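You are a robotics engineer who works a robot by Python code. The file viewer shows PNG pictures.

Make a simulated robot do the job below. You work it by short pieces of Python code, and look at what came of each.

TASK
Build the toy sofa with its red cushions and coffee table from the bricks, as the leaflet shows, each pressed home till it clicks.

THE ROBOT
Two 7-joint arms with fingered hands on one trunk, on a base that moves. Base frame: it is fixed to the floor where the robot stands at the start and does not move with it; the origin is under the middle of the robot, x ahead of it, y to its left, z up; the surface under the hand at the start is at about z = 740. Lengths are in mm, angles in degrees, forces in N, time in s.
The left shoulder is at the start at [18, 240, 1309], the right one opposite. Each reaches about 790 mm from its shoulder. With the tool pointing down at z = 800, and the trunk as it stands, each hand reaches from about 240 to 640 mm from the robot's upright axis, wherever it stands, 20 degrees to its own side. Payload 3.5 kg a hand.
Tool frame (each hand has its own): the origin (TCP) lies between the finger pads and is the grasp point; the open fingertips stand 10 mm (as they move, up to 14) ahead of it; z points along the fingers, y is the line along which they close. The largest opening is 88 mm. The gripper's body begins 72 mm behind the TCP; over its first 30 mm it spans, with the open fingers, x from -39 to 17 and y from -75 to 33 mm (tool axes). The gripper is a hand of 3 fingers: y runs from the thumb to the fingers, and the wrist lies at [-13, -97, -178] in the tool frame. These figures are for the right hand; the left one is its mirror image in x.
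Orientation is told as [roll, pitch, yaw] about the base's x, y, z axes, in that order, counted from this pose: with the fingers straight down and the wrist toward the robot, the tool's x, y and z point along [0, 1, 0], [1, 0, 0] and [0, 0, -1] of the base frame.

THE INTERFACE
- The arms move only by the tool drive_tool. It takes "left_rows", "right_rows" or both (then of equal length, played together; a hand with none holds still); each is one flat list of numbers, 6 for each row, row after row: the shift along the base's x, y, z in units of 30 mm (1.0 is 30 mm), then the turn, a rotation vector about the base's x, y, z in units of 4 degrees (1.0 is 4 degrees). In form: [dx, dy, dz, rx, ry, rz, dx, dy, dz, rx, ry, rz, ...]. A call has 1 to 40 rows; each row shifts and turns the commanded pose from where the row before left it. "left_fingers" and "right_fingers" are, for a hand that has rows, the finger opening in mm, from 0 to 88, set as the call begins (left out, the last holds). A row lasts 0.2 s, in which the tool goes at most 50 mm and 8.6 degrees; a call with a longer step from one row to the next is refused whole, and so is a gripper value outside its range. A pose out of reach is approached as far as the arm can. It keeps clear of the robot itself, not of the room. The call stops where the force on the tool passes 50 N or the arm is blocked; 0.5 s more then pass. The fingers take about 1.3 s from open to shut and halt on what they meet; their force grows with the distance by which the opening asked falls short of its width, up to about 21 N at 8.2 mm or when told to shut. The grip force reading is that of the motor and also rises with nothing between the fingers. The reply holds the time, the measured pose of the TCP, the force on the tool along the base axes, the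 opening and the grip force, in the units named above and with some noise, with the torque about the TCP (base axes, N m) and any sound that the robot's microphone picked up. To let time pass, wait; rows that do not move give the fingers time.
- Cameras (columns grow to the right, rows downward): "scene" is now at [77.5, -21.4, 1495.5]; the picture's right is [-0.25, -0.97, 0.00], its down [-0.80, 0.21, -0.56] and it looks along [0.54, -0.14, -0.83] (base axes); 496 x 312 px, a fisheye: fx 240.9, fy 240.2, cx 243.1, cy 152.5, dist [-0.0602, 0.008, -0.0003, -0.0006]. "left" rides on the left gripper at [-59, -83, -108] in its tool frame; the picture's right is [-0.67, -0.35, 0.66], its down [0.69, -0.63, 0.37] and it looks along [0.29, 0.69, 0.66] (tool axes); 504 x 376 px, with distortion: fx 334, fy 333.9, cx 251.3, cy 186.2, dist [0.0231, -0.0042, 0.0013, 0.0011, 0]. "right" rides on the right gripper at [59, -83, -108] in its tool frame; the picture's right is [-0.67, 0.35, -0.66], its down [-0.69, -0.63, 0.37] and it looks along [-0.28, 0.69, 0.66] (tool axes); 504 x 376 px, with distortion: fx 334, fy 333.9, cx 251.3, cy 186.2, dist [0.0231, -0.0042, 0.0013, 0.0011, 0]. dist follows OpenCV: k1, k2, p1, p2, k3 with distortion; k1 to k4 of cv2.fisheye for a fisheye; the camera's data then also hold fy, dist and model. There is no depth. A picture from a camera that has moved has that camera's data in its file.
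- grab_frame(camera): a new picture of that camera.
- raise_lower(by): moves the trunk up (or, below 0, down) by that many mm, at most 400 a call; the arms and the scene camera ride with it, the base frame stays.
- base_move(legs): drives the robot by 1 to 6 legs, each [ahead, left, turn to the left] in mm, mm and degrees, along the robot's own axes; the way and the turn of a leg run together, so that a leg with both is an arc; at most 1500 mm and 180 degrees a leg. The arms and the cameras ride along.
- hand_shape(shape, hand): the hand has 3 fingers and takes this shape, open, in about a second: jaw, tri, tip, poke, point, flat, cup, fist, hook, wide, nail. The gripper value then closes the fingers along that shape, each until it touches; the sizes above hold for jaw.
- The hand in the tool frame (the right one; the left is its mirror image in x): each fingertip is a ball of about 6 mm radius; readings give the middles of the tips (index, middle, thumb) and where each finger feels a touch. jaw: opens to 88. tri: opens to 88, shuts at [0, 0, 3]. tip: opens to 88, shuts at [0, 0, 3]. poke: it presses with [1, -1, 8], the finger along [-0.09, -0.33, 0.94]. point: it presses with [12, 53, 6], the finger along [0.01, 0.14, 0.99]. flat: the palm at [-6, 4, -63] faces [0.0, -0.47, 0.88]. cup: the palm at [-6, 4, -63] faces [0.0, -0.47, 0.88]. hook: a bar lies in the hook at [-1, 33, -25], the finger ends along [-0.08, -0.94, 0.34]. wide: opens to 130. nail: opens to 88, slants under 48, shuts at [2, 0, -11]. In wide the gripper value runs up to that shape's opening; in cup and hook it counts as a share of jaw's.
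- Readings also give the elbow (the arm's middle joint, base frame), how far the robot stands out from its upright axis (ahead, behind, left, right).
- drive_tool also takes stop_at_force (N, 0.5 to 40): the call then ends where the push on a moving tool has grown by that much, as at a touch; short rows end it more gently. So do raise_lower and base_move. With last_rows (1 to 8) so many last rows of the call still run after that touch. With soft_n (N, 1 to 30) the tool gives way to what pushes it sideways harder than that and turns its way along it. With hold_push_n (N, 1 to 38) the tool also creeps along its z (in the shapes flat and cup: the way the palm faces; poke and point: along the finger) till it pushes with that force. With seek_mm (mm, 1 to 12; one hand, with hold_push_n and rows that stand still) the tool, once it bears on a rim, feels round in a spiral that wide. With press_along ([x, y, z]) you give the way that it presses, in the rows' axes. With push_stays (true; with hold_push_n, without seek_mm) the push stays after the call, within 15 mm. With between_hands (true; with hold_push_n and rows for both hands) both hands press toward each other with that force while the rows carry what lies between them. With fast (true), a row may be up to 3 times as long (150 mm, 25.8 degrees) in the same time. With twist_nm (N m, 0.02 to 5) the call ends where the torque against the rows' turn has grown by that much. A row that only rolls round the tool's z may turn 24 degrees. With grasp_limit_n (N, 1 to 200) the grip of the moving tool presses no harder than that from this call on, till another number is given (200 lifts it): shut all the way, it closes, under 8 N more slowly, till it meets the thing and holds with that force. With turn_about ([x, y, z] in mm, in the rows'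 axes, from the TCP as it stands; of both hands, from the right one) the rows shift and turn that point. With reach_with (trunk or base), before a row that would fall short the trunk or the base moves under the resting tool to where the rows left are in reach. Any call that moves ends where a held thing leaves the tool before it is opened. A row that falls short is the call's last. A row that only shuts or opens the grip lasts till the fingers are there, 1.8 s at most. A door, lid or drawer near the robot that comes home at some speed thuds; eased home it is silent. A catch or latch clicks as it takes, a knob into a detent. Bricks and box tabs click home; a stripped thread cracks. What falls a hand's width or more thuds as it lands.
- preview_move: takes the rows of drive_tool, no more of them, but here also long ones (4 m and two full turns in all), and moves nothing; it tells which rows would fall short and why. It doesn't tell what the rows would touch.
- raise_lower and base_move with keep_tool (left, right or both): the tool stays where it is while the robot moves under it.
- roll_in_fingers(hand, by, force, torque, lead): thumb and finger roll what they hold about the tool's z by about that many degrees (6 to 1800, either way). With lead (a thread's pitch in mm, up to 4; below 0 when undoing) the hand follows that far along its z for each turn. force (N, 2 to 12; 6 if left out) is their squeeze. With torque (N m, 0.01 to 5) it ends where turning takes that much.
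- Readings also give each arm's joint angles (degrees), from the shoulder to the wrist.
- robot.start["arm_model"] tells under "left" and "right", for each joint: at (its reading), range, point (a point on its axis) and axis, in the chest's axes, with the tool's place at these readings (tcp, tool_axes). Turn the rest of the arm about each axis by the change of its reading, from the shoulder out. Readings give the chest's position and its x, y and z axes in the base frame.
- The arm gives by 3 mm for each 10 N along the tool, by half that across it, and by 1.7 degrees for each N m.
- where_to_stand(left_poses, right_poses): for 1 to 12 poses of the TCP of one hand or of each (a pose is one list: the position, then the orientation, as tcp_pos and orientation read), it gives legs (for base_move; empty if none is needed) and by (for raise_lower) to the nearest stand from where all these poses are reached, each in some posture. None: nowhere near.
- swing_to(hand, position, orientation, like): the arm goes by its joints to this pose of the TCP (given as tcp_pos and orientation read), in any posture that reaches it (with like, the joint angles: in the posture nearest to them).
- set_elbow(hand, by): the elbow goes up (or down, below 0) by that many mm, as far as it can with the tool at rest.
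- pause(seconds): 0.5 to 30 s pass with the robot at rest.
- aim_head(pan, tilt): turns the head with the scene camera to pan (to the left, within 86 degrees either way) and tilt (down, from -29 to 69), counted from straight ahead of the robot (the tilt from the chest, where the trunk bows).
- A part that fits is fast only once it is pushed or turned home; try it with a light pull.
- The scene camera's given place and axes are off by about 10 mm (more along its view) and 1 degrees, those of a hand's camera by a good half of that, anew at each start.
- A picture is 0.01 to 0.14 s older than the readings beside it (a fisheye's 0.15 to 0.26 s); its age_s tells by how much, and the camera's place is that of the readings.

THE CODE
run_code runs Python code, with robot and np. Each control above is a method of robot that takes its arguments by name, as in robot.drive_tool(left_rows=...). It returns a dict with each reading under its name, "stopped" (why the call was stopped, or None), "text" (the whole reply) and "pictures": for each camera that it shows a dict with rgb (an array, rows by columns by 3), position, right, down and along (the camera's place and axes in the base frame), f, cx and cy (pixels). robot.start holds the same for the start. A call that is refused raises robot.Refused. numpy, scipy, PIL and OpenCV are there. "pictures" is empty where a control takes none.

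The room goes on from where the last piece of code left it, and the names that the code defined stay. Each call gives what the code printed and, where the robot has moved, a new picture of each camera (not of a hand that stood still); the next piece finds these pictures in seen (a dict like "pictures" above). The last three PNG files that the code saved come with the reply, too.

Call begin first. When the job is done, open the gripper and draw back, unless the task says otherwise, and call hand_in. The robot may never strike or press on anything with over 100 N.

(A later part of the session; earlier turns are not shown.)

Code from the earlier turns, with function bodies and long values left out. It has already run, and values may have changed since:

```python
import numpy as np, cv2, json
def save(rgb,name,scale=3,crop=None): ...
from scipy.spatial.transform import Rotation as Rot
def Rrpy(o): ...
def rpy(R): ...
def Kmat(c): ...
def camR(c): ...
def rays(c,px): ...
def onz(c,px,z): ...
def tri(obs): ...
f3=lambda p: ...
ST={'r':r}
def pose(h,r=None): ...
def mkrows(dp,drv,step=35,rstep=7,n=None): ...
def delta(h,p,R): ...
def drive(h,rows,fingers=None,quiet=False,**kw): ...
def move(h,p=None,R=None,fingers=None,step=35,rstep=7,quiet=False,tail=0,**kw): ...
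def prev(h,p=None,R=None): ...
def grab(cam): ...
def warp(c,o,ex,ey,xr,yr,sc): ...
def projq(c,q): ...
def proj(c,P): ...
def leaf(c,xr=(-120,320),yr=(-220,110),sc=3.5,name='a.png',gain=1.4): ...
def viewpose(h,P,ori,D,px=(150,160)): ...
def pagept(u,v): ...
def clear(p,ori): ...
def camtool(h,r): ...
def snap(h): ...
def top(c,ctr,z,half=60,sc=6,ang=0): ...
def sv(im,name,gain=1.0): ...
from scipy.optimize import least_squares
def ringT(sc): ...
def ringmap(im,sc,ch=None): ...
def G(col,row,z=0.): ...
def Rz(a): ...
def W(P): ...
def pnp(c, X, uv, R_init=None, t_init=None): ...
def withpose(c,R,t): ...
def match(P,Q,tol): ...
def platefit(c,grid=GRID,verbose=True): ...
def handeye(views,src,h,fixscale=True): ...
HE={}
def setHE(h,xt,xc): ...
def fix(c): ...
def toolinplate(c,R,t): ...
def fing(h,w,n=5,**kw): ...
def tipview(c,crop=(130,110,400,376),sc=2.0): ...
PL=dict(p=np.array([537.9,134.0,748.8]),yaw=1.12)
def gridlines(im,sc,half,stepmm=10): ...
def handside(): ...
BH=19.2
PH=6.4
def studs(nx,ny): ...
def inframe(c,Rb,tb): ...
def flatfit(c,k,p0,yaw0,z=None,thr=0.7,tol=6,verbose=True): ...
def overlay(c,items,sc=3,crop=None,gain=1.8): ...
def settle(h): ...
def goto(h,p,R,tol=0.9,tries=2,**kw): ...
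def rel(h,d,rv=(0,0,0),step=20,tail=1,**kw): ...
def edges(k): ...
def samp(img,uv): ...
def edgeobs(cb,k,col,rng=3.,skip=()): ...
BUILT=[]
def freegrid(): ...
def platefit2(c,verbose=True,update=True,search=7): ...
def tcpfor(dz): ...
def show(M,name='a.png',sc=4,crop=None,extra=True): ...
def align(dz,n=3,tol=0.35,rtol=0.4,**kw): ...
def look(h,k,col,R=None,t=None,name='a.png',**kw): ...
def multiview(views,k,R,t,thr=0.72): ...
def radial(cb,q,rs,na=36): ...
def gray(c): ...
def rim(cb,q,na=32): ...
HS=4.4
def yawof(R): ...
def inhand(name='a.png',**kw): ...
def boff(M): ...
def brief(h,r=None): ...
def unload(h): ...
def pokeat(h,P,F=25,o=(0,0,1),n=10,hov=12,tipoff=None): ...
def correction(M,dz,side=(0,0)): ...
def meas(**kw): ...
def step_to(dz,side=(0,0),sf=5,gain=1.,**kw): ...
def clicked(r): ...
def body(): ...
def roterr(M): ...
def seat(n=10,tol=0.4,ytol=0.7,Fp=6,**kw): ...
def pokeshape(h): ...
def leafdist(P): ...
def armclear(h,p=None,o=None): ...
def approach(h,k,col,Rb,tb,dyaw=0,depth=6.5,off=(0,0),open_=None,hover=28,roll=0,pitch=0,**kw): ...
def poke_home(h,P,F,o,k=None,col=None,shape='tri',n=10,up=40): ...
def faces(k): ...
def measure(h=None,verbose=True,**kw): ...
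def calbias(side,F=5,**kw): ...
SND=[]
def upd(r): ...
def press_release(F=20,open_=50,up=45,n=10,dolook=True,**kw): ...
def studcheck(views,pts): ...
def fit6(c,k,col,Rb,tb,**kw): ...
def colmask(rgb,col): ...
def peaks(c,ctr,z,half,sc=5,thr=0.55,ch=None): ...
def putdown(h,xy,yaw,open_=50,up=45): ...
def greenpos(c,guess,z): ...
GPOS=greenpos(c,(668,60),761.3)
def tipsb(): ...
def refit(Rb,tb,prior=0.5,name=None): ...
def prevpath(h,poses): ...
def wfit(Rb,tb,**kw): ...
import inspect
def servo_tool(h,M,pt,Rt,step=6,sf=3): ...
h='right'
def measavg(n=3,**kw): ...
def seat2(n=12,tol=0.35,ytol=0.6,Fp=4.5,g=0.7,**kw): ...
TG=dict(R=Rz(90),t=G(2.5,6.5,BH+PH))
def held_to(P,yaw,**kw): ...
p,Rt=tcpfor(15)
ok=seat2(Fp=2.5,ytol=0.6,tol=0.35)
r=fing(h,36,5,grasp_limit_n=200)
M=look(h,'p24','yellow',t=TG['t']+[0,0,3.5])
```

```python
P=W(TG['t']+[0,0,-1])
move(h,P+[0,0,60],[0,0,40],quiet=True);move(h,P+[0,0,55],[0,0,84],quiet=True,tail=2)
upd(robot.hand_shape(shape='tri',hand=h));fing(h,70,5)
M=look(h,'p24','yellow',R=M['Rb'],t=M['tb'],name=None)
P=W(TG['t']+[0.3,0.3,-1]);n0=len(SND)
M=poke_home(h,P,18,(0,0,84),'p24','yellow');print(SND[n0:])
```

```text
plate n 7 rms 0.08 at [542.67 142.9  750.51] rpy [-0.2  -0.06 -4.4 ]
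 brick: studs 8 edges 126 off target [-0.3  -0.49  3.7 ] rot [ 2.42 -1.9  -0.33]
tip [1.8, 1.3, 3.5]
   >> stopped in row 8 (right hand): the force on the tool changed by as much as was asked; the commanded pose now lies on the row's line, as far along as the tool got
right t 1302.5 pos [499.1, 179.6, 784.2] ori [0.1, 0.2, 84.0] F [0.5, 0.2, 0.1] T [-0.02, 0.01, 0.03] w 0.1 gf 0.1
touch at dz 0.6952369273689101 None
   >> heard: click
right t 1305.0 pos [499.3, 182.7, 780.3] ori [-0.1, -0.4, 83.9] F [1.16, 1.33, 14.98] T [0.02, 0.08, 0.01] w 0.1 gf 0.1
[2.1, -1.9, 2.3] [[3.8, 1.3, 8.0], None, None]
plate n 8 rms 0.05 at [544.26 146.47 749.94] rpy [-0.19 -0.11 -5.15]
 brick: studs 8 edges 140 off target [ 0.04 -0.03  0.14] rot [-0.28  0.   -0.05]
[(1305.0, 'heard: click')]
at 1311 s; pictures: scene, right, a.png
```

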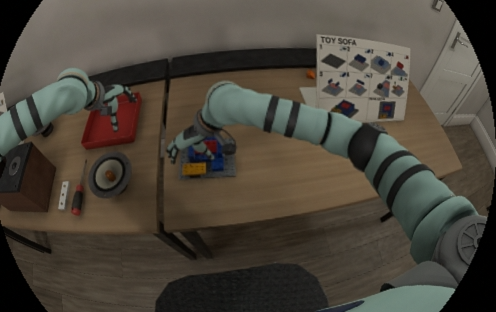

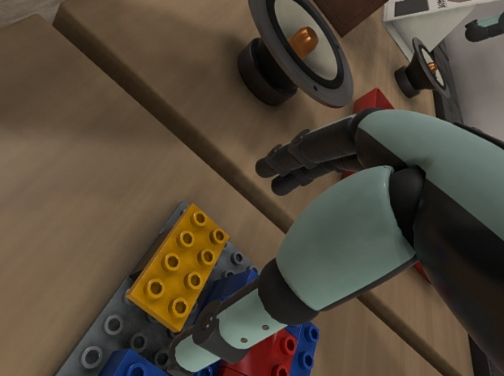

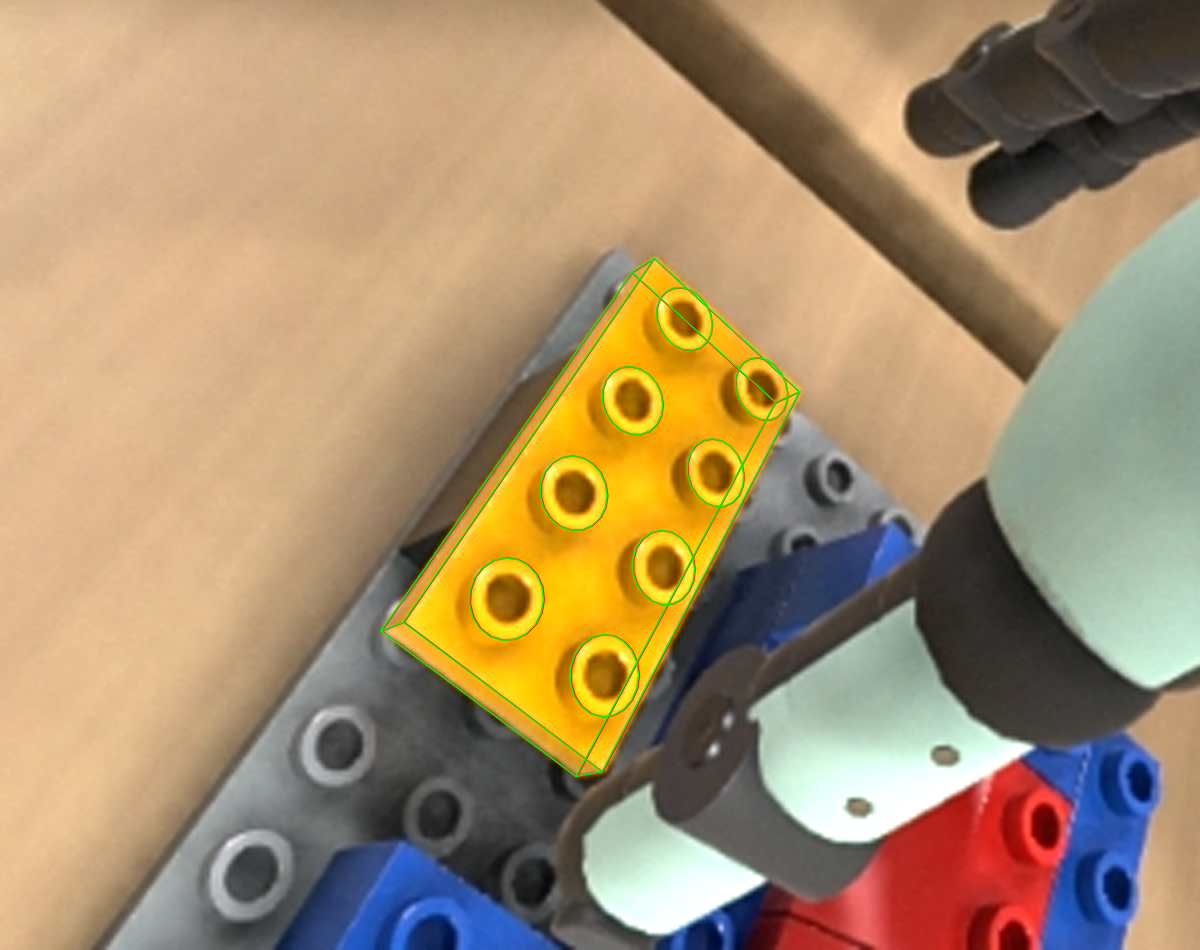

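```python
BUILT.append(('p24','yellow',TG['R'],TG['t']))
PL['p']=np.array([544.2,146.4,749.6]);PL['yaw']=-5.15
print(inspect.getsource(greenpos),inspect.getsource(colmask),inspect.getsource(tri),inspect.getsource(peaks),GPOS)
move(h,[520,140,860],[0,0,60],quiet=True,fingers=34)
move(h,[671,60,815],[0,0,28],quiet=True,tail=2);c=fix(snap(h));armclear(h);print(ST['r']['right_joint angles'])
sv(cv2.resize(np.clip(c['rgb']*1.8,0,255).astype(np.uint8)[160:376,80:380],None,fx=4,fy=4,interpolation=cv2.INTER_CUBIC),'a.png')
```

```text
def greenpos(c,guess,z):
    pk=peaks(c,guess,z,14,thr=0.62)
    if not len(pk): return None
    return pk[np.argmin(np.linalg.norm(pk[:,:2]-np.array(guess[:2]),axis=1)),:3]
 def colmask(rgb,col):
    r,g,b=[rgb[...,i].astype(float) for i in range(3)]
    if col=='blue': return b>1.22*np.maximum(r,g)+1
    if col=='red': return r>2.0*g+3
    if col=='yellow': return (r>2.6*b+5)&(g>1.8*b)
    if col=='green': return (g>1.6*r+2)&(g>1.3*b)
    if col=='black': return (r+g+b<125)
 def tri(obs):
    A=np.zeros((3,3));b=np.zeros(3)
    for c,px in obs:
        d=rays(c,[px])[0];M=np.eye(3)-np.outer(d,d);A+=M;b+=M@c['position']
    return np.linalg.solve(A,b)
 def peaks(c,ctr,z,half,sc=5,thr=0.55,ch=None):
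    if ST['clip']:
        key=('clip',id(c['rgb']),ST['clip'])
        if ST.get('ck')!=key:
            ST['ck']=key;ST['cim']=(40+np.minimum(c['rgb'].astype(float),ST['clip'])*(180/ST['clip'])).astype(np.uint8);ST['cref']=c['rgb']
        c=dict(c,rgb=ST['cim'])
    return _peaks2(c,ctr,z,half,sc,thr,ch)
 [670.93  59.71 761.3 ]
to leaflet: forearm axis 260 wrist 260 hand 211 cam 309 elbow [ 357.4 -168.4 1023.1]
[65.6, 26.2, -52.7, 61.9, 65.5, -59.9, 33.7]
at 1316 s; pictures: scene, right, a.png
```

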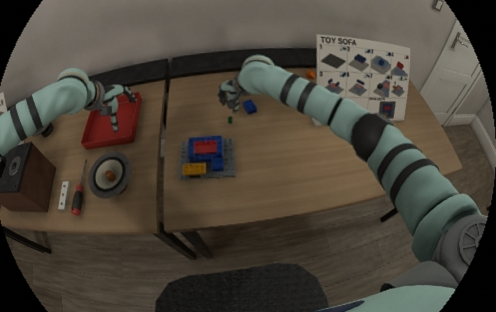

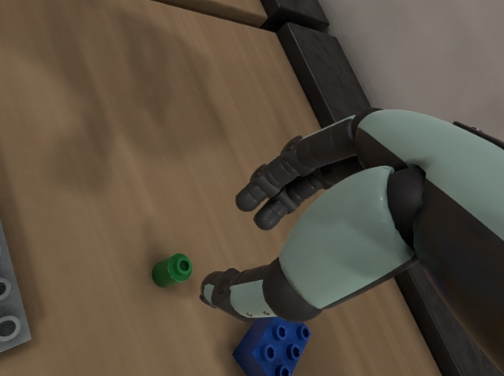

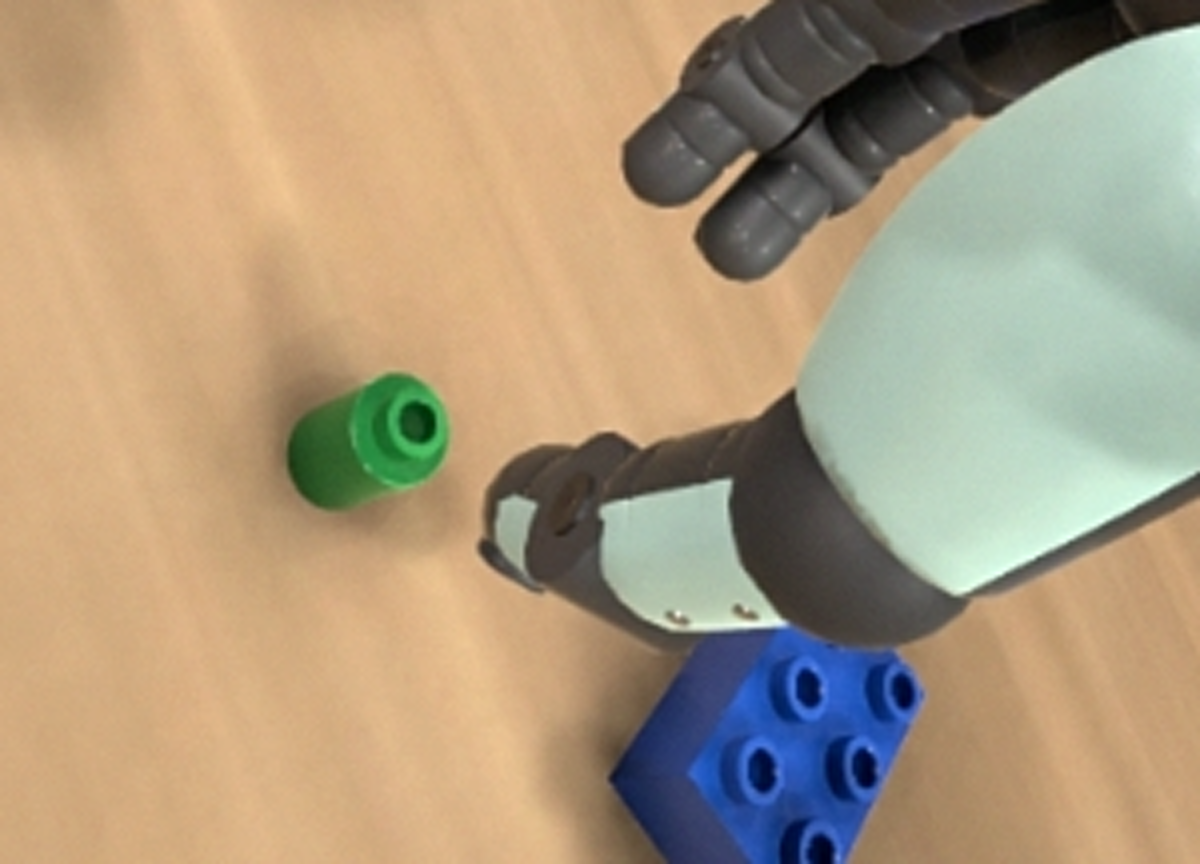

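```python
GR=7.75;GH=19.05
def axR(a):
    a=np.array(a,float)/np.linalg.norm(a);v=np.cross([0,0,1],a);n=np.linalg.norm(v)
    return np.eye(3) if n<1e-9 else Rot.from_rotvec(v/n*np.arcsin(n)).as_matrix()
_a=np.linspace(0,2*np.pi,72,endpoint=False);_C=np.c_[np.cos(_a),np.sin(_a),0*_a]
def hull2(uv):
    i=cv2.convexHull(uv.astype(np.float32),returnPoints=False).ravel();return uv[i]
def hulls(c,Rb,tb):
    b=np.vstack([_C*GR-[0,0,HS],_C*GR-[0,0,HS+GH]]);s=np.vstack([_C*4.8,_C*4.8-[0,0,HS]])
    return hull2(proj(c,b@Rb.T+tb)),hull2(proj(c,s@Rb.T+tb))
def sdist(H,P):
    E=np.roll(H,-1,0)-H;N=np.c_[E[:,1],-E[:,0]];N/=np.linalg.norm(N,axis=1)[:,None]+1e-12
    if ((H-H.mean(0))*N).sum()<0: N=-N
    return ((P[:,None]-H[None])*N[None]).sum(2).max(1)
def isgreen(v): return (v[...,1]>1.35*v[...,0]+2)&(v[...,1]>1.3*v[...,2])
def cylobs(c,Rb,tb,rng,dark=45):
    img=cv2.GaussianBlur(c['rgb'].astype(np.float32),(0,0),0.6);Hb,Hs=hulls(c,Rb,tb);out=[]
    Hc=np.vstack([Hb,Hb[:1]]);s=np.r_[0,np.cumsum(np.linalg.norm(np.diff(Hc,axis=0),axis=1))]
    at=lambda q:np.array([np.interp(q%s[-1],s,Hc[:,0]),np.interp(q%s[-1],s,Hc[:,1])])
    for q in np.arange(0,s[-1],1.5):
        u=at(q);t=at(q+1)-at(q-1);t/=np.linalg.norm(t);n=np.array([t[1],-t[0]])
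        if (u-Hb.mean(0))@n<0: n=-n
        if sdist(Hs,u[None])[0]<1.0: continue
        ss=np.arange(-rng-1.5,rng+1.51,0.25);pr=np.mean([samp(img,u+ss[:,None]*n+k*t) for k in(-1,0,1)],0)
        g=np.linalg.norm(pr[4:]-pr[:-4],axis=1);sg=ss[2:-2];m=np.argmax(np.where(abs(sg)<=rng,g,0))
        if g[m]<4 or abs(sg[m])>=rng: continue
        w=np.clip(g[max(m-4,0):m+5]-0.6*g[m],0,None);s0=(w*sg[max(m-4,0):m+5]).sum()/w.sum()
        cols=samp(img,u+np.array([s0-2.2,s0+2.5])[:,None]*n)
        o=cols[1];finger=(o.max()<1.35*o.min()+4) and o.mean()<dark+25 or (o[1]>o[0]*1.05 and o[2]>o[0])
        if not isgreen(cols[0]) or isgreen(o) or finger: continue
        out.append(u+s0*n)
    return np.array(out).reshape(-1,2)
def cylfit(views,Rb,tb,prior=0.05,tprior=0.02,verbose=True,rng0=4.):
    R00,t00=Rb.copy(),np.array(tb,float);tb=t00.copy();off=np.zeros(len(views))
    for it in range(5):
        O=[cylobs(c,Rb,tb,rng0 if it<2 else 2.) for c in views];S=[]
        for c in views:
            cb=inframe(c,Rb,tb);pk=peaks(cb,(0,0),0,10,thr=0.62);d=np.linalg.norm(pk[:,:2],axis=1) if len(pk) else np.array([99])
            S.append(proj(cb,pk[d.argmin(),:3])[0] if d.min()<(5 if it==0 else 2) else None)
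        def f(v):
            R=Rot.from_rotvec([v[0],v[1],0],degrees=True).as_matrix()@Rb;t=tb+v[2:5];r=[]
            for i,c in enumerate(views):
                if len(O[i]): r.append((sdist(hulls(c,R,t)[0],O[i])-v[5+i])*0.5)
                if S[i] is not None: r.append((proj(c,[t])[0]-S[i])*2)
                r.append([v[5+i]*1.5])
            r.append(np.degrees(R[:2,2]-R00[:2,2])*prior);r.append((t-t00)*tprior)
            return np.concatenate(r)
        o=least_squares(f,np.r_[np.zeros(5),off],loss='soft_l1',f_scale=0.3,diff_step=None,x_scale=1.)
        Rb=Rot.from_rotvec([o.x[0],o.x[1],0],degrees=True).as_matrix()@Rb;tb=tb+o.x[2:5];off=o.x[5:]
    cylfit.O=O;cylfit.S=S
    if verbose: print('cyl edges',[len(q) for q in O],'stud',[q is not None for q in S],'top',tb,'lean deg',np.degrees(Rb[:2,2]),'off',off)
    return Rb,tb
def cylshow(views,Rb,tb,name='a.png',half=55,sc=7,extra=None):
    ims=[]
    for i,c in enumerate(views):
        im=cv2.resize(np.clip(c['rgb']*1.9,0,255).astype(np.uint8),None,fx=sc,fy=sc,interpolation=cv2.INTER_CUBIC);im=cv2.copyMakeBorder(im,half*sc,half*sc,half*sc,half*sc,cv2.BORDER_CONSTANT)
        T=lambda uv:np.round(((uv+half+.5)*sc-.5)*16).astype(np.int32)
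        for (R,t,col) in [(Rb,tb,(255,0,0))]+([extra+((255,255,255),)] if extra else []):
            for H in (hulls(c,R,t)[0],proj(c,_C*4.8@R.T+t)): cv2.polylines(im,[T(H)],True,col,1,cv2.LINE_AA,4)
        for u in cylfit.O[i]: cv2.circle(im,tuple(int(x) for x in T(u)),24,(0,255,255),-1,cv2.LINE_AA,4)
        u=np.round(proj(c,[tb-[0,0,12]])[0]).astype(int);ims.append(im[u[1]*sc:(u[1]+2*half)*sc,u[0]*sc:(u[0]+2*half)*sc])
    sv(np.hstack(ims),name)
c1=c;g=greenpos(c1,GPOS,761.3);print(g)
goto(h,g+[0,0,22],[0,0,28]);c2=fix(snap(h));g=greenpos(c2,g,761.3);print(g)
Rg,tg=cylfit([c2],np.eye(3),g);Rg,tg=cylfit([c1,c2],np.eye(3),g);cylshow([c1,c2],Rg,tg)
```

```text
[671.3   59.83 761.3 ]
[671.51  59.09 761.3 ]
cyl edges [63] stud [True] top [673.29  58.96 759.1 ] lean deg [ 0.71 -0.58] off [-0.1]
cyl edges [68, 66] stud [True, True] top [670.46  59.74 762.92] lean deg [0.42 0.34] off [-0.4  -0.75]
at 1320 s; pictures: scene, right, a.png
```

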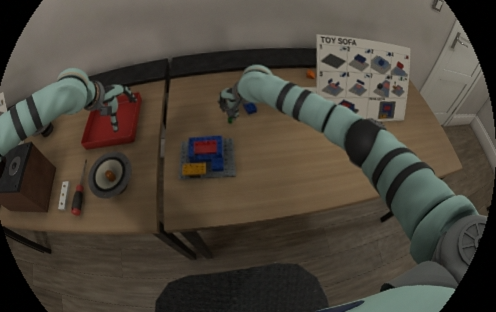

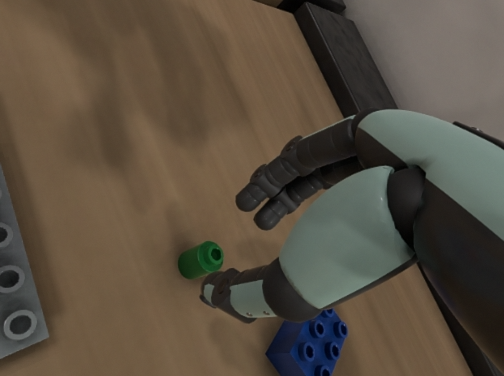

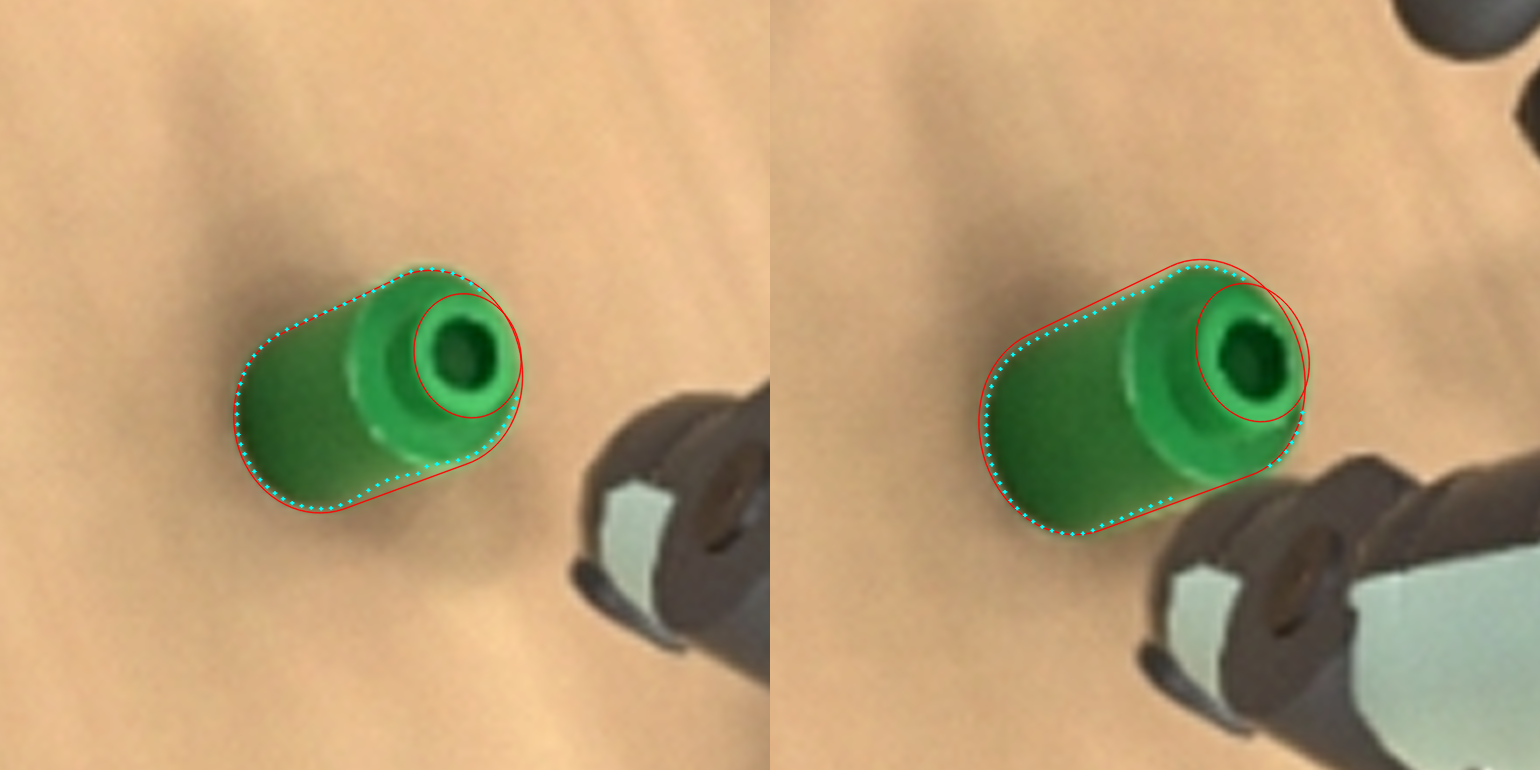

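```python
g=np.array([671.3,59.4,761.6])
for dz in (4,-6.5,-6.5):
    dp,drv=delta(h,g+[0,0,dz],[0,0,28])
    if np.linalg.norm(dp)<0.7: break
    drive(h,mkrows(dp,drv,step=6)+[0]*6,stop_at_force=3,quiet=True)
    c=fix(snap(h));q=greenpos(c,g,761.8);print(q,c['tR'].T@(q-c['tp']));g=q
Rg,tg=cylfit([c],np.eye(3),g,prior=1,tprior=0.5)
r=fing(h,0,11,grasp_limit_n=6);brief(h);print(r['right_fingertips'],r.get('right_touch'))
c=fix(snap(h));Rg,tg=cylfit([c],Rg,tg,prior=0.1,tprior=0.3)
rel(h,(0,0,10),step=5)
HG=dict(R=c['tR'].T@Rg,t=c['tR'].T@(tg-c['tp']))
c=fix(snap(h));Rg,tg=cylfit([c],c['tR']@HG['R'],c['tp']+c['tR']@HG['t'],prior=0.1,tprior=0.3);HG=dict(R=c['tR'].T@Rg,t=c['tR'].T@(tg-c['tp']));print(HG['t'],ST['r']['right_fingertips'],ST['r'].get('right_touch'))
cylshow([c],Rg,tg,half=70)
```

```text
[669.77  59.3  761.8 ] [ 0.87 -1.41  2.89]
[669.42  58.63 761.8 ] [ 0.12 -0.17 -5.7 ]
[670.2   58.78 761.8 ] [-0.19  0.31 -7.5 ]
cyl edges [82] stud [True] top [670.36  58.84 761.74] lean deg [-0.06 -0.38] off [-0.72]
right t 1327.8 pos [669.8, 58.8, 754.4] ori [0.1, 0.2, 28.0] F [0.06, 0.09, 0.25] T [-0.02, 0.02, 0.02] w 8.0 gf 4.8
[[6.4, 11.2, 3.4], [-6.6, 11.0, 3.0], [0.1, -10.9, 3.7]] [[4.4, 8.4, 2.5], [-3.9, 6.9, 3.9], [0.0, -6.8, 2.5]]
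cyl edges [29] stud [True] top [670.56  59.3  761.74] lean deg [-0.5   0.33] off [-0.02]
right t 1329.4 pos [668.3, 59.6, 765.4] ori [0.1, 0.2, 28.0] F [-0.7, -0.3, 0.3] T [0.0, 0.02, -0.01] w 7.8 gf 4.5
cyl edges [29] stud [True] top [669.    60.35 772.46] lean deg [-0.45 -0.04] off [-0.07]
[ 0.16  1.07 -7.17] [[6.4, 11.2, 3.4], [-6.6, 11.0, 3.0], [1.5, -11.0, 2.9]] [[4.9, 8.5, 2.9], [-4.1, 6.2, 4.4], [-0.2, -6.5, 3.3]]
at 1330 s; pictures: scene, right, a.png
```

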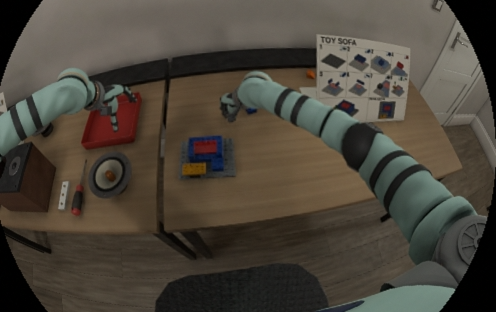

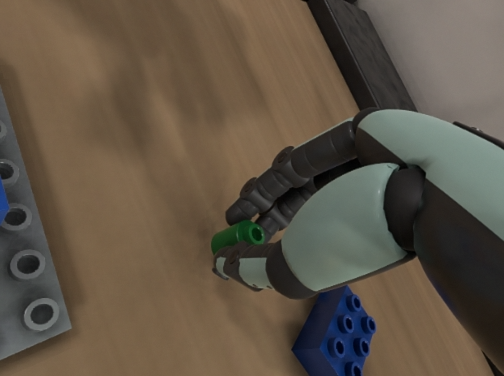

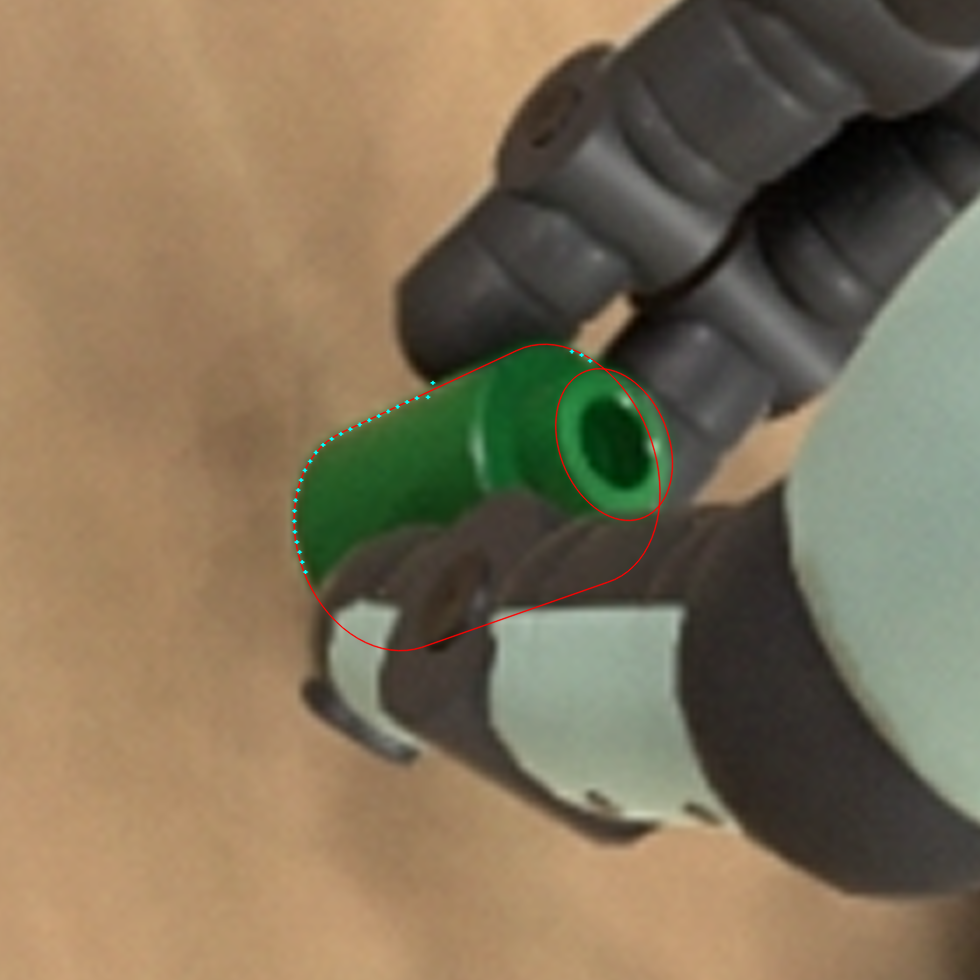

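```python
TG=dict(R=np.eye(3),t=G(2,6,BH+PH+BH));P=W(TG['t']);print(P)
Rt=Rrpy([0,0,28]);p=P+[0,0,25]-Rt@HG['t']
oL=[0,0,-57];pL=viewpose('left',P-[0,0,12],oL,235,px=(385,140));print(p,pL)
prevpath(h,[([665,60,835],Rt),([510,150,835],Rt),(p,Rt),(p-[0,0,27],Rt)])
move(h,[665,60,835],Rt,quiet=True,step=20);move(h,[505,150,835],Rt,quiet=True,step=25);goto(h,p,Rt,step=15)
fing('left',10,6)
if prevpath('left',[(pL+[0,30,30],oL),(pL,oL)]):
    move('left',pL+[0,30,30],oL,quiet=True);move('left',pL,oL,quiet=True,step=12,tail=2,stop_at_force=4)
brief('left');brief('right');body()
```

```text
[507.95 189.83 794.4 ]
[507.08 189.18 812.23] [536.21 272.5  859.57]
9 every row is in reach
6 every row is in reach
left t 1343.6 pos [535.7, 270.9, 857.6] ori [-0.3, 0.1, -57.0] F [0.36, 0.19, 0.29] T [0.02, 0.02, 0.0] w 9.1 gf 0.1
right t 1343.6 pos [505.7, 189.5, 812.5] ori [-0.2, -0.4, 27.9] F [-0.52, -0.44, 0.11] T [-0.02, -0.06, 0.0] w 8.3 gf 5.9
base [18.4, 117.4, -0.2] chest [36.2, 122.3, 1150.5] pitch 8.0 elbows [310.3, 563.0, 1128.2] [331.9, -140.6, 972.3] [-228.0, 226.0] None
at 1344 s; pictures: scene, right, left
```

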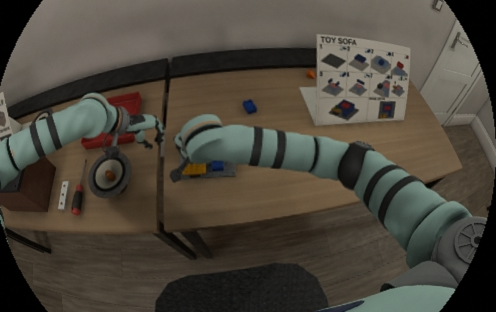

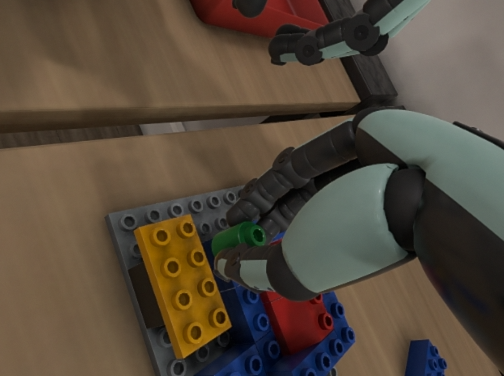

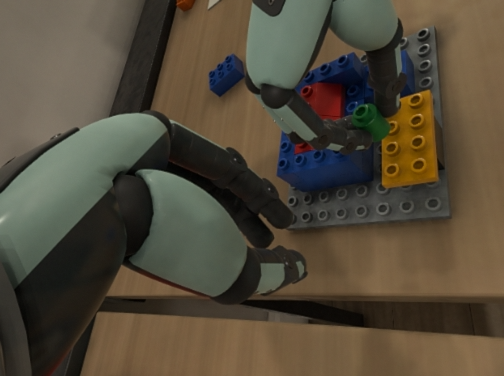

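```python
def gmeas(name=None,prior=0.05):
    cR=fix(snap('right'));F=ST['r']['right_mean force'];cL=fix(snap('left'))
    pR=platefit2(cR,False);pL_=platefit2(cL,False,update=False)
    Rt=camR(pR)@HE['right']['M'].T;pt=pR['position']-Rt@HE['right']['p']
    Rb,tb=cylfit([pR,pL_],axR((Rt@HG['R'])[:,2]),pt+Rt@HG['t'],prior=prior,verbose=False)
    HG['R']=Rt.T@Rb;HG['t']=Rt.T@(tb-pt)
    b=tb+Rb@[0,0,-HS-GH]-(TG['t']+[0,0,-HS-GH]);lean=np.degrees(Rb[:2,2])
    print('  n',len(pR['X']),len(pL_['X']),'e',[len(q) for q in cylfit.O],[q is not None for q in cylfit.S],'foot',b,'top',tb-TG['t'],'lean',lean,'tool',HG['t'],'F',F)
    if name: cylshow([pR,pL_],Rb,tb,name,half=50,sc=8,extra=(np.eye(3),TG['t']))
    ST['G']=dict(Rb=Rb,tb=tb,b=b,lean=lean,Rt=Rt,pt=pt,pR=pR,pL=pL_,F=F);return ST['G']
Gm=gmeas();Gm=gmeas();Gm=gmeas('a.png')
```

```text
n 23 28 e [0, 16] [True, True] foot [ 0.24 -1.4  25.62] top [ 0.18 -1.5  25.62] lean [-0.15 -0.24] tool [-0.51  0.86 -7.59] F [0.14, 0.21, -0.51]
  n 23 27 e [0, 17] [True, True] foot [ 0.25 -1.4  25.6 ] top [ 0.17 -1.52 25.6 ] lean [-0.21 -0.29] tool [-0.5   0.86 -7.57] F [0.03, 0.08, 0.38]
  n 25 27 e [0, 19] [True, True] foot [ 0.25 -1.45 25.61] top [ 0.15 -1.52 25.61] lean [-0.26 -0.16] tool [-0.5   0.85 -7.59] F [0.01, 0.28, 0.17]
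at 1347 s; pictures: scene, a.png
```

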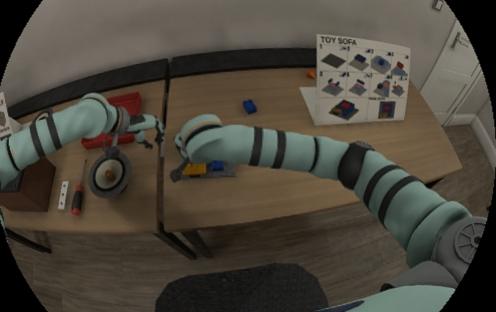

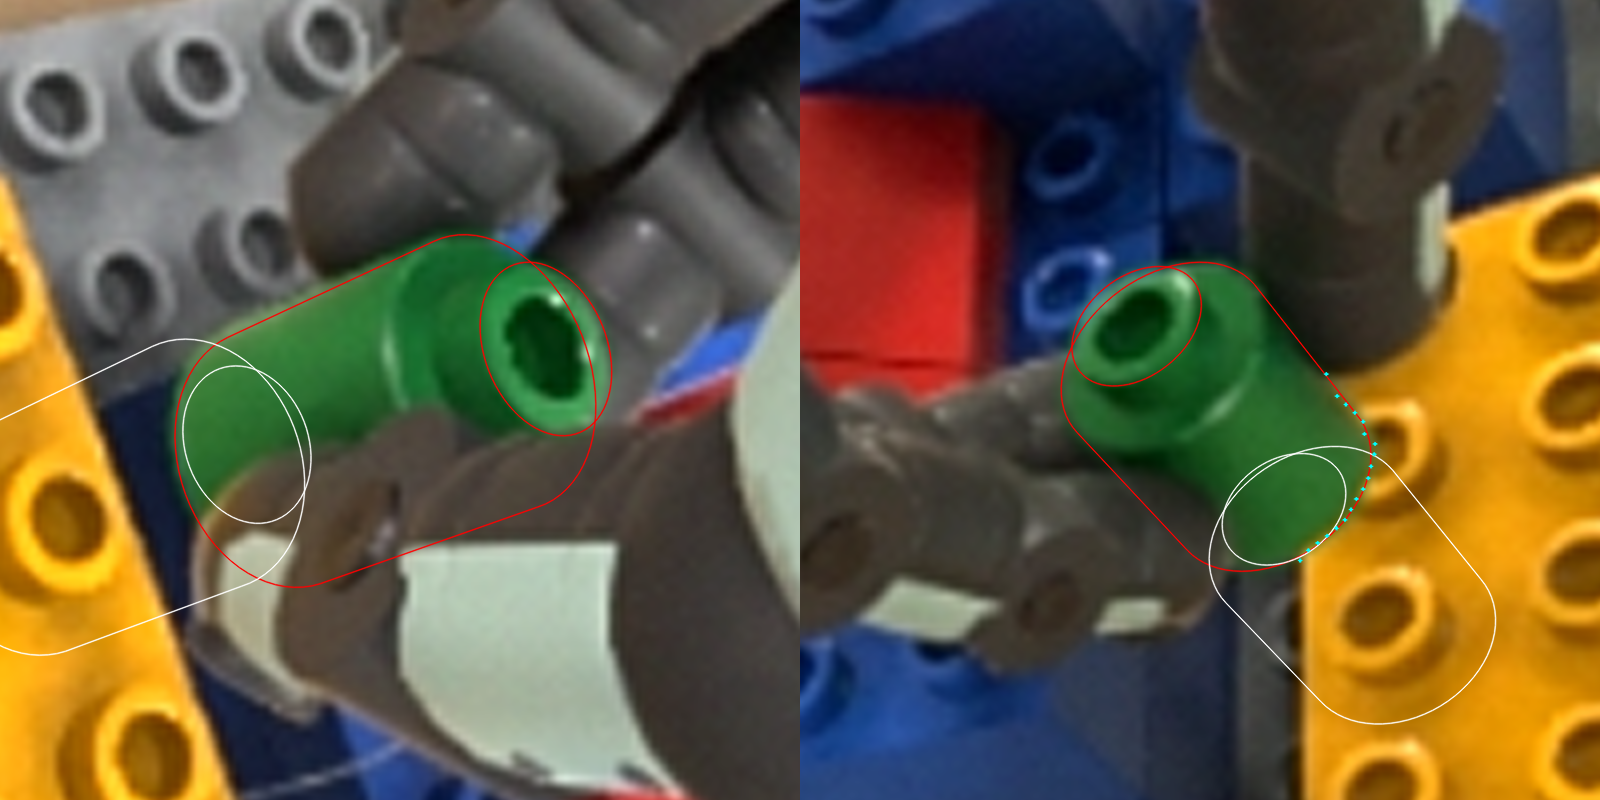

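```python
src=inspect.getsource(cylobs).replace("finger=(o.max()<1.35*o.min()+4) and o.mean()<dark+25 or (o[1]>o[0]*1.05 and o[2]>o[0])","finger=(o[0]>o[2]*1.06 and o[0]<1.7*o[2] and o.mean()<dark+15) or (o[1]>o[0]*1.12 and o[1]>o[2])")
exec(src)
def gstep(dz,side=(0,0),g=0.8,rot=True):
    Gm=ST['G'];d=(np.array([side[0],side[1],dz])-Gm['b']);d[:2]*=g if abs(d[2])<3 else 1;d[2]*=g if abs(d[2])<3 else 1
    rv=np.array([Gm['lean'][1],-Gm['lean'][0],0])*(0.7 if rot and np.hypot(*Gm['lean'])>0.8 else 0)
    foot=Gm['tb']+Gm['Rb']@[0,0,-HS-GH];d=d+np.cross(np.radians(rv),Gm['pt']-foot)
    d[2]+=0.3*max(0,Gm['F'][2]-0.7)
    r=drive('right',mkrows(Rz(PL['yaw'])@d,Rz(PL['yaw'])@rv,step=4)+[0]*6,quiet=True,stop_at_force=2.5);return gmeas()
Gm=gmeas();Gm=gstep(13);Gm=gstep(6.5);Gm=gmeas('a.png');print(ST['r'].get('right_touch'))
```

```text
n 24 26 e [27, 26] [True, True] foot [ 0.04 -0.97 25.69] top [ 0.09 -1.52 25.68] lean [ 0.12 -1.34] tool [-0.47  0.8  -7.66] F [-0.02, 0.07, -0.44]
  n 21 26 e [21, 24] [True, True] foot [-0.04 -1.06 14.11] top [ 0.01 -0.95 14.11] lean [0.13 0.25] tool [-0.48  0.81 -7.64] F [0.06, -0.01, -0.15]
  n 18 23 e [27, 25] [True, True] foot [-0.5  -0.48  5.37] top [-0.24 -0.24  5.37] lean [0.62 0.59] tool [-0.59  0.96 -7.51] F [0.2, 0.13, 0.05]
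  n 19 23 e [29, 27] [True, True] foot [-0.51 -0.56  5.42] top [-0.28 -0.2   5.41] lean [0.56 0.88] tool [-0.53  0.92 -7.51] F [0.17, -0.04, -0.28]
[[3.9, 8.1, 2.8], [-4.7, 7.2, 3.9], [-0.3, -6.5, 3.0]]
at 1353 s; pictures: scene, right, a.png
```

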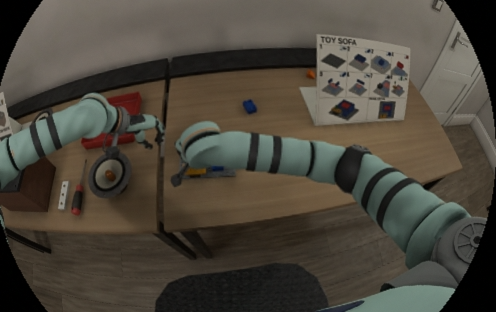

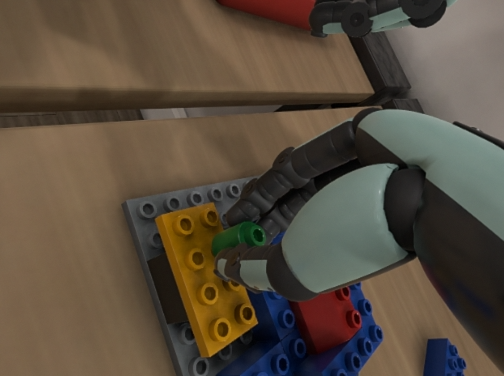

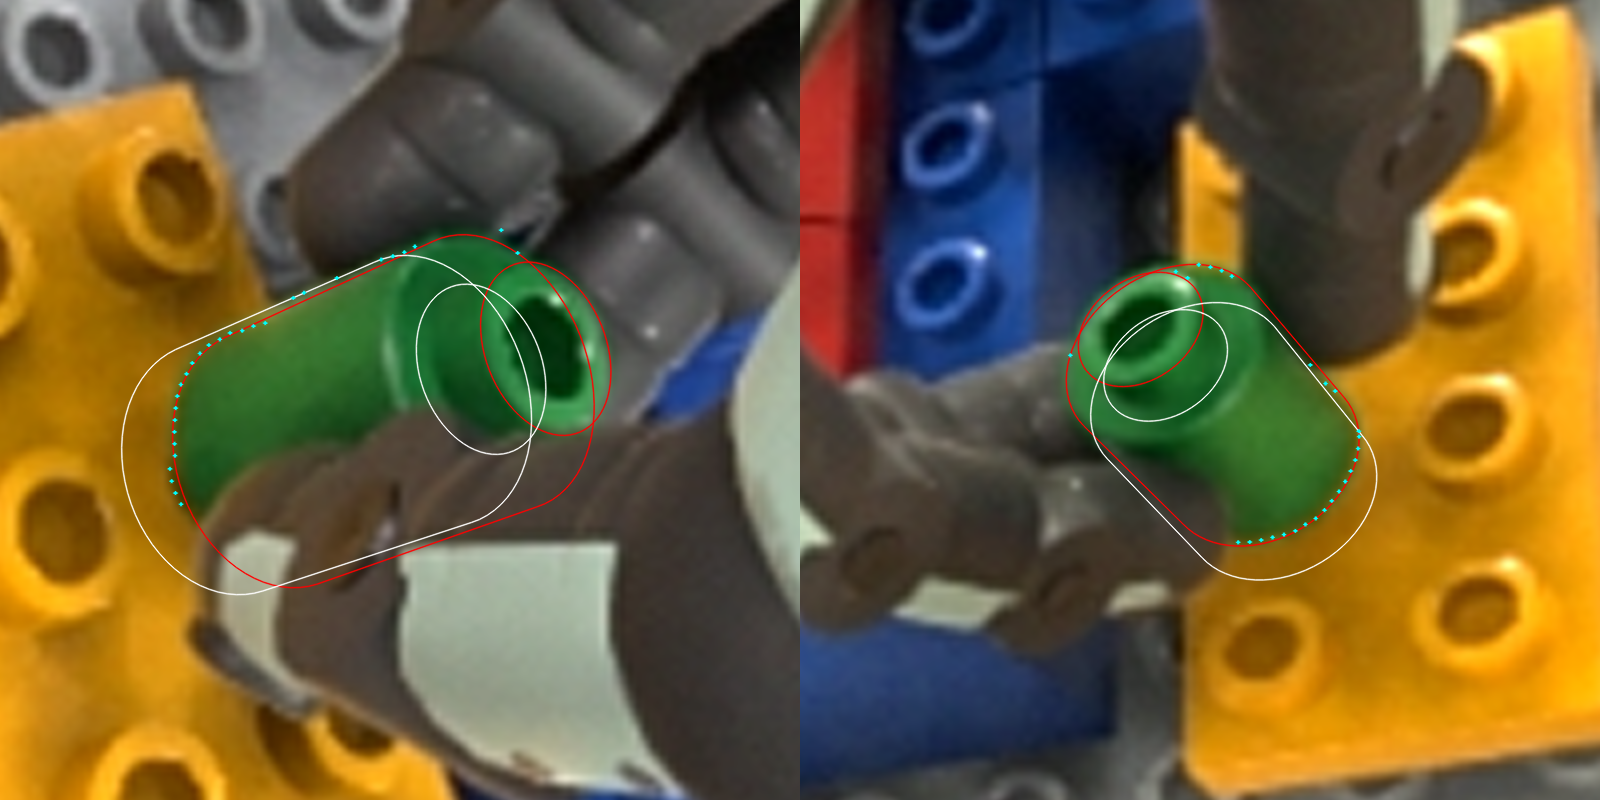

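```python
for i in range(6):
    if np.hypot(*Gm['b'][:2])<0.3 and Gm['b'][2]<5.6: break
    Gm=gstep(4.7,g=0.7,rot=False)
n0=len(SND)
r=drive(h,[0]*6*7,hold_push_n=2.5,press_along=[0,0,-1]);Gm=gmeas('a.png');print(SND[n0:],ST['r'].get('right_touch'))
```

```text
n 20 22 e [21, 25] [True, True] foot [-0.56  0.66  4.88] top [-0.41  0.73  4.88] lean [0.36 0.17] tool [-0.5   0.83 -7.69] F [-0.23, -0.3, -0.17]
  n 19 22 e [23, 26] [True, True] foot [-0.07 -0.33  5.13] top [ 0.13 -0.14  5.13] lean [0.48 0.47] tool [-0.25  0.73 -7.56] F [-0.23, -0.18, -0.29]
  n 19 23 e [24, 27] [True, True] foot [0.84 0.62 4.89] top [0.83 0.72 4.89] lean [-0.04  0.24] tool [-0.23  0.66 -7.7 ] F [0.06, -0.3, 0.16]
  n 20 24 e [26, 24] [True, True] foot [ 0.86 -0.64  5.06] top [ 0.51 -0.46  5.06] lean [-0.86  0.44] tool [-0.37  0.47 -7.55] F [-0.06, -0.08, -0.08]
  n 20 23 e [23, 25] [True, True] foot [-0.13 -0.31  4.23] top [-0.84 -0.17  4.22] lean [-1.73  0.35] tool [-0.14  0.46 -7.31] F [0.02, 0.41, -0.19]
  n 20 22 e [22, 25] [True, True] foot [-0.28  0.67  4.58] top [-0.97  0.81  4.57] lean [-1.69  0.34] tool [-0.1   0.38 -7.36] F [0.27, 0.02, -0.05]
right t 1364.7 pos [506.2, 191.3, 791.2] ori [-1.0, 0.3, 27.8] F [0.1, 0.25, 1.89] T [0.01, -0.01, -0.01] w 6.2 gf 5.9
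  n 19 22 e [21, 23] [True, True] foot [0.42 0.51 3.82] top [-0.29  1.72  3.77] lean [-1.74  2.95] tool [ 0.25  0.94 -7.7 ] F [0.19, 0.18, 2.14]
[] [[3.9, 8.2, 3.3], [-5.0, 7.2, 4.6], [0.8, -6.3, 2.5]]
at 1366 s; pictures: scene, a.png
```

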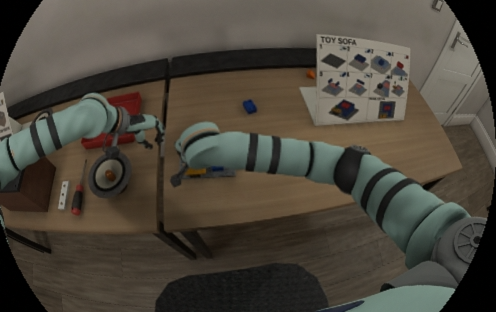

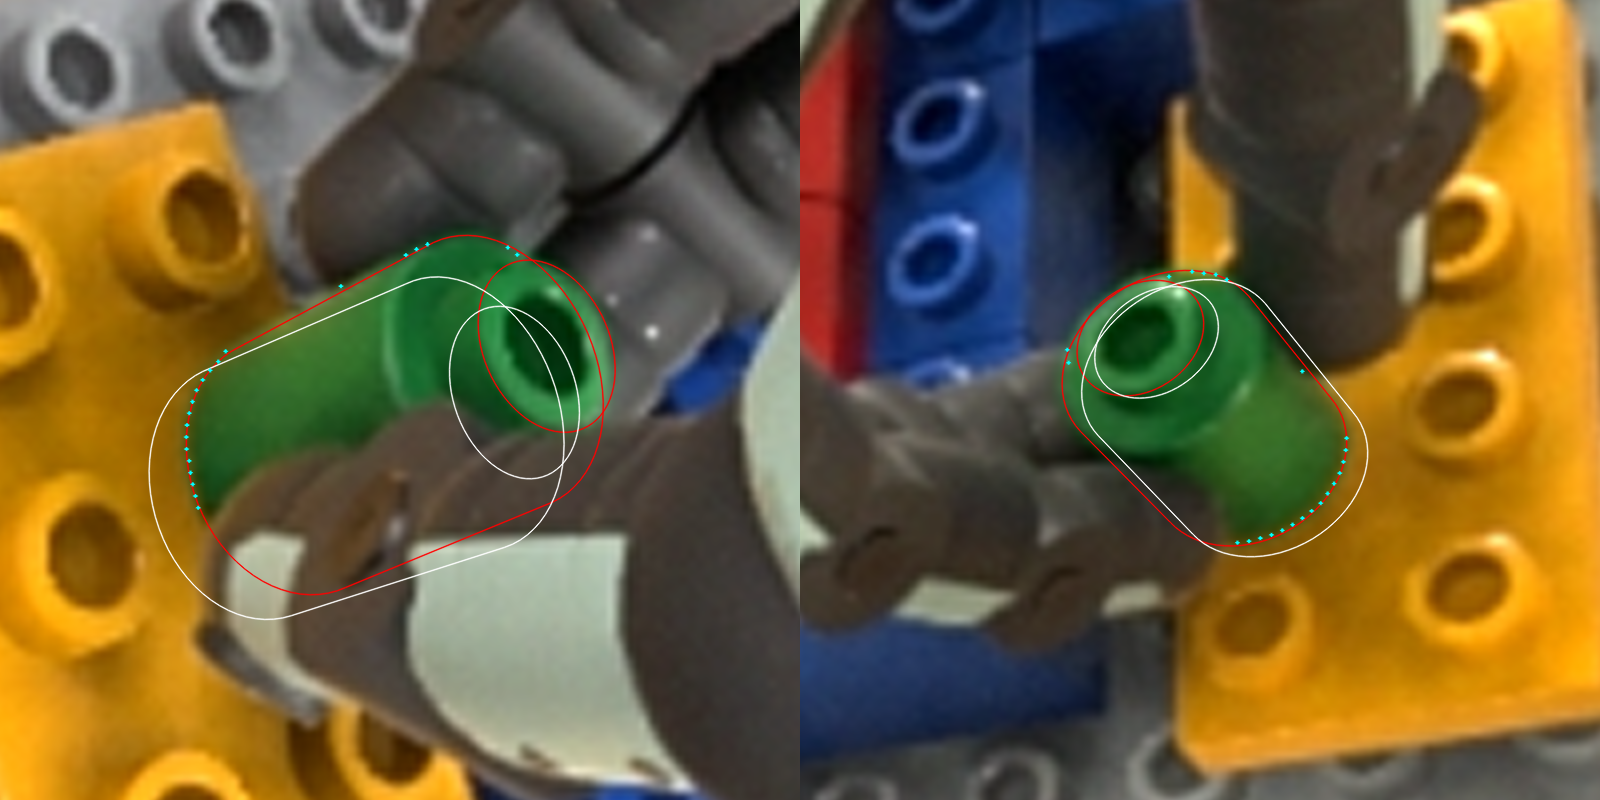

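```python
for i in range(3):
    top_=Gm['tb']-TG['t'];e=top_[:2]*0.65+Gm['b'][:2]*0.35
    if np.hypot(*e)<0.4 and Gm['b'][2]<3.7: break
    d=Rz(PL['yaw'])@np.array([-e[0],-e[1],0])
    drive(h,mkrows(d,[0,0,0],step=0.5)+[0]*6*3,hold_push_n=2.5,press_along=[0,0,-1],quiet=True);Gm=gmeas('a.png')
print(SND[n0:])
```

```text
n 19 22 e [27, 27] [True, True] foot [ 0.51 -0.07  3.25] top [0.44 0.02 3.25] lean [-0.18  0.22] tool [-0.13  0.83 -8.23] F [0.19, -0.16, 1.22]
  n 20 20 e [23, 24] [True, True] foot [ 0.72 -0.09  2.76] top [0.42 0.28 2.76] lean [-0.72  0.89] tool [ 0.03  1.1  -7.85] F [0.42, -0.21, 2.71]
  n 20 20 e [26, 26] [True, True] foot [ 0.62 -0.12  2.77] top [0.3  0.27 2.76] lean [-0.79  0.97] tool [ 0.1   1.06 -7.86] F [0.7, 0.0, 2.17]
[]
at 1372 s; pictures: scene, a.png
```

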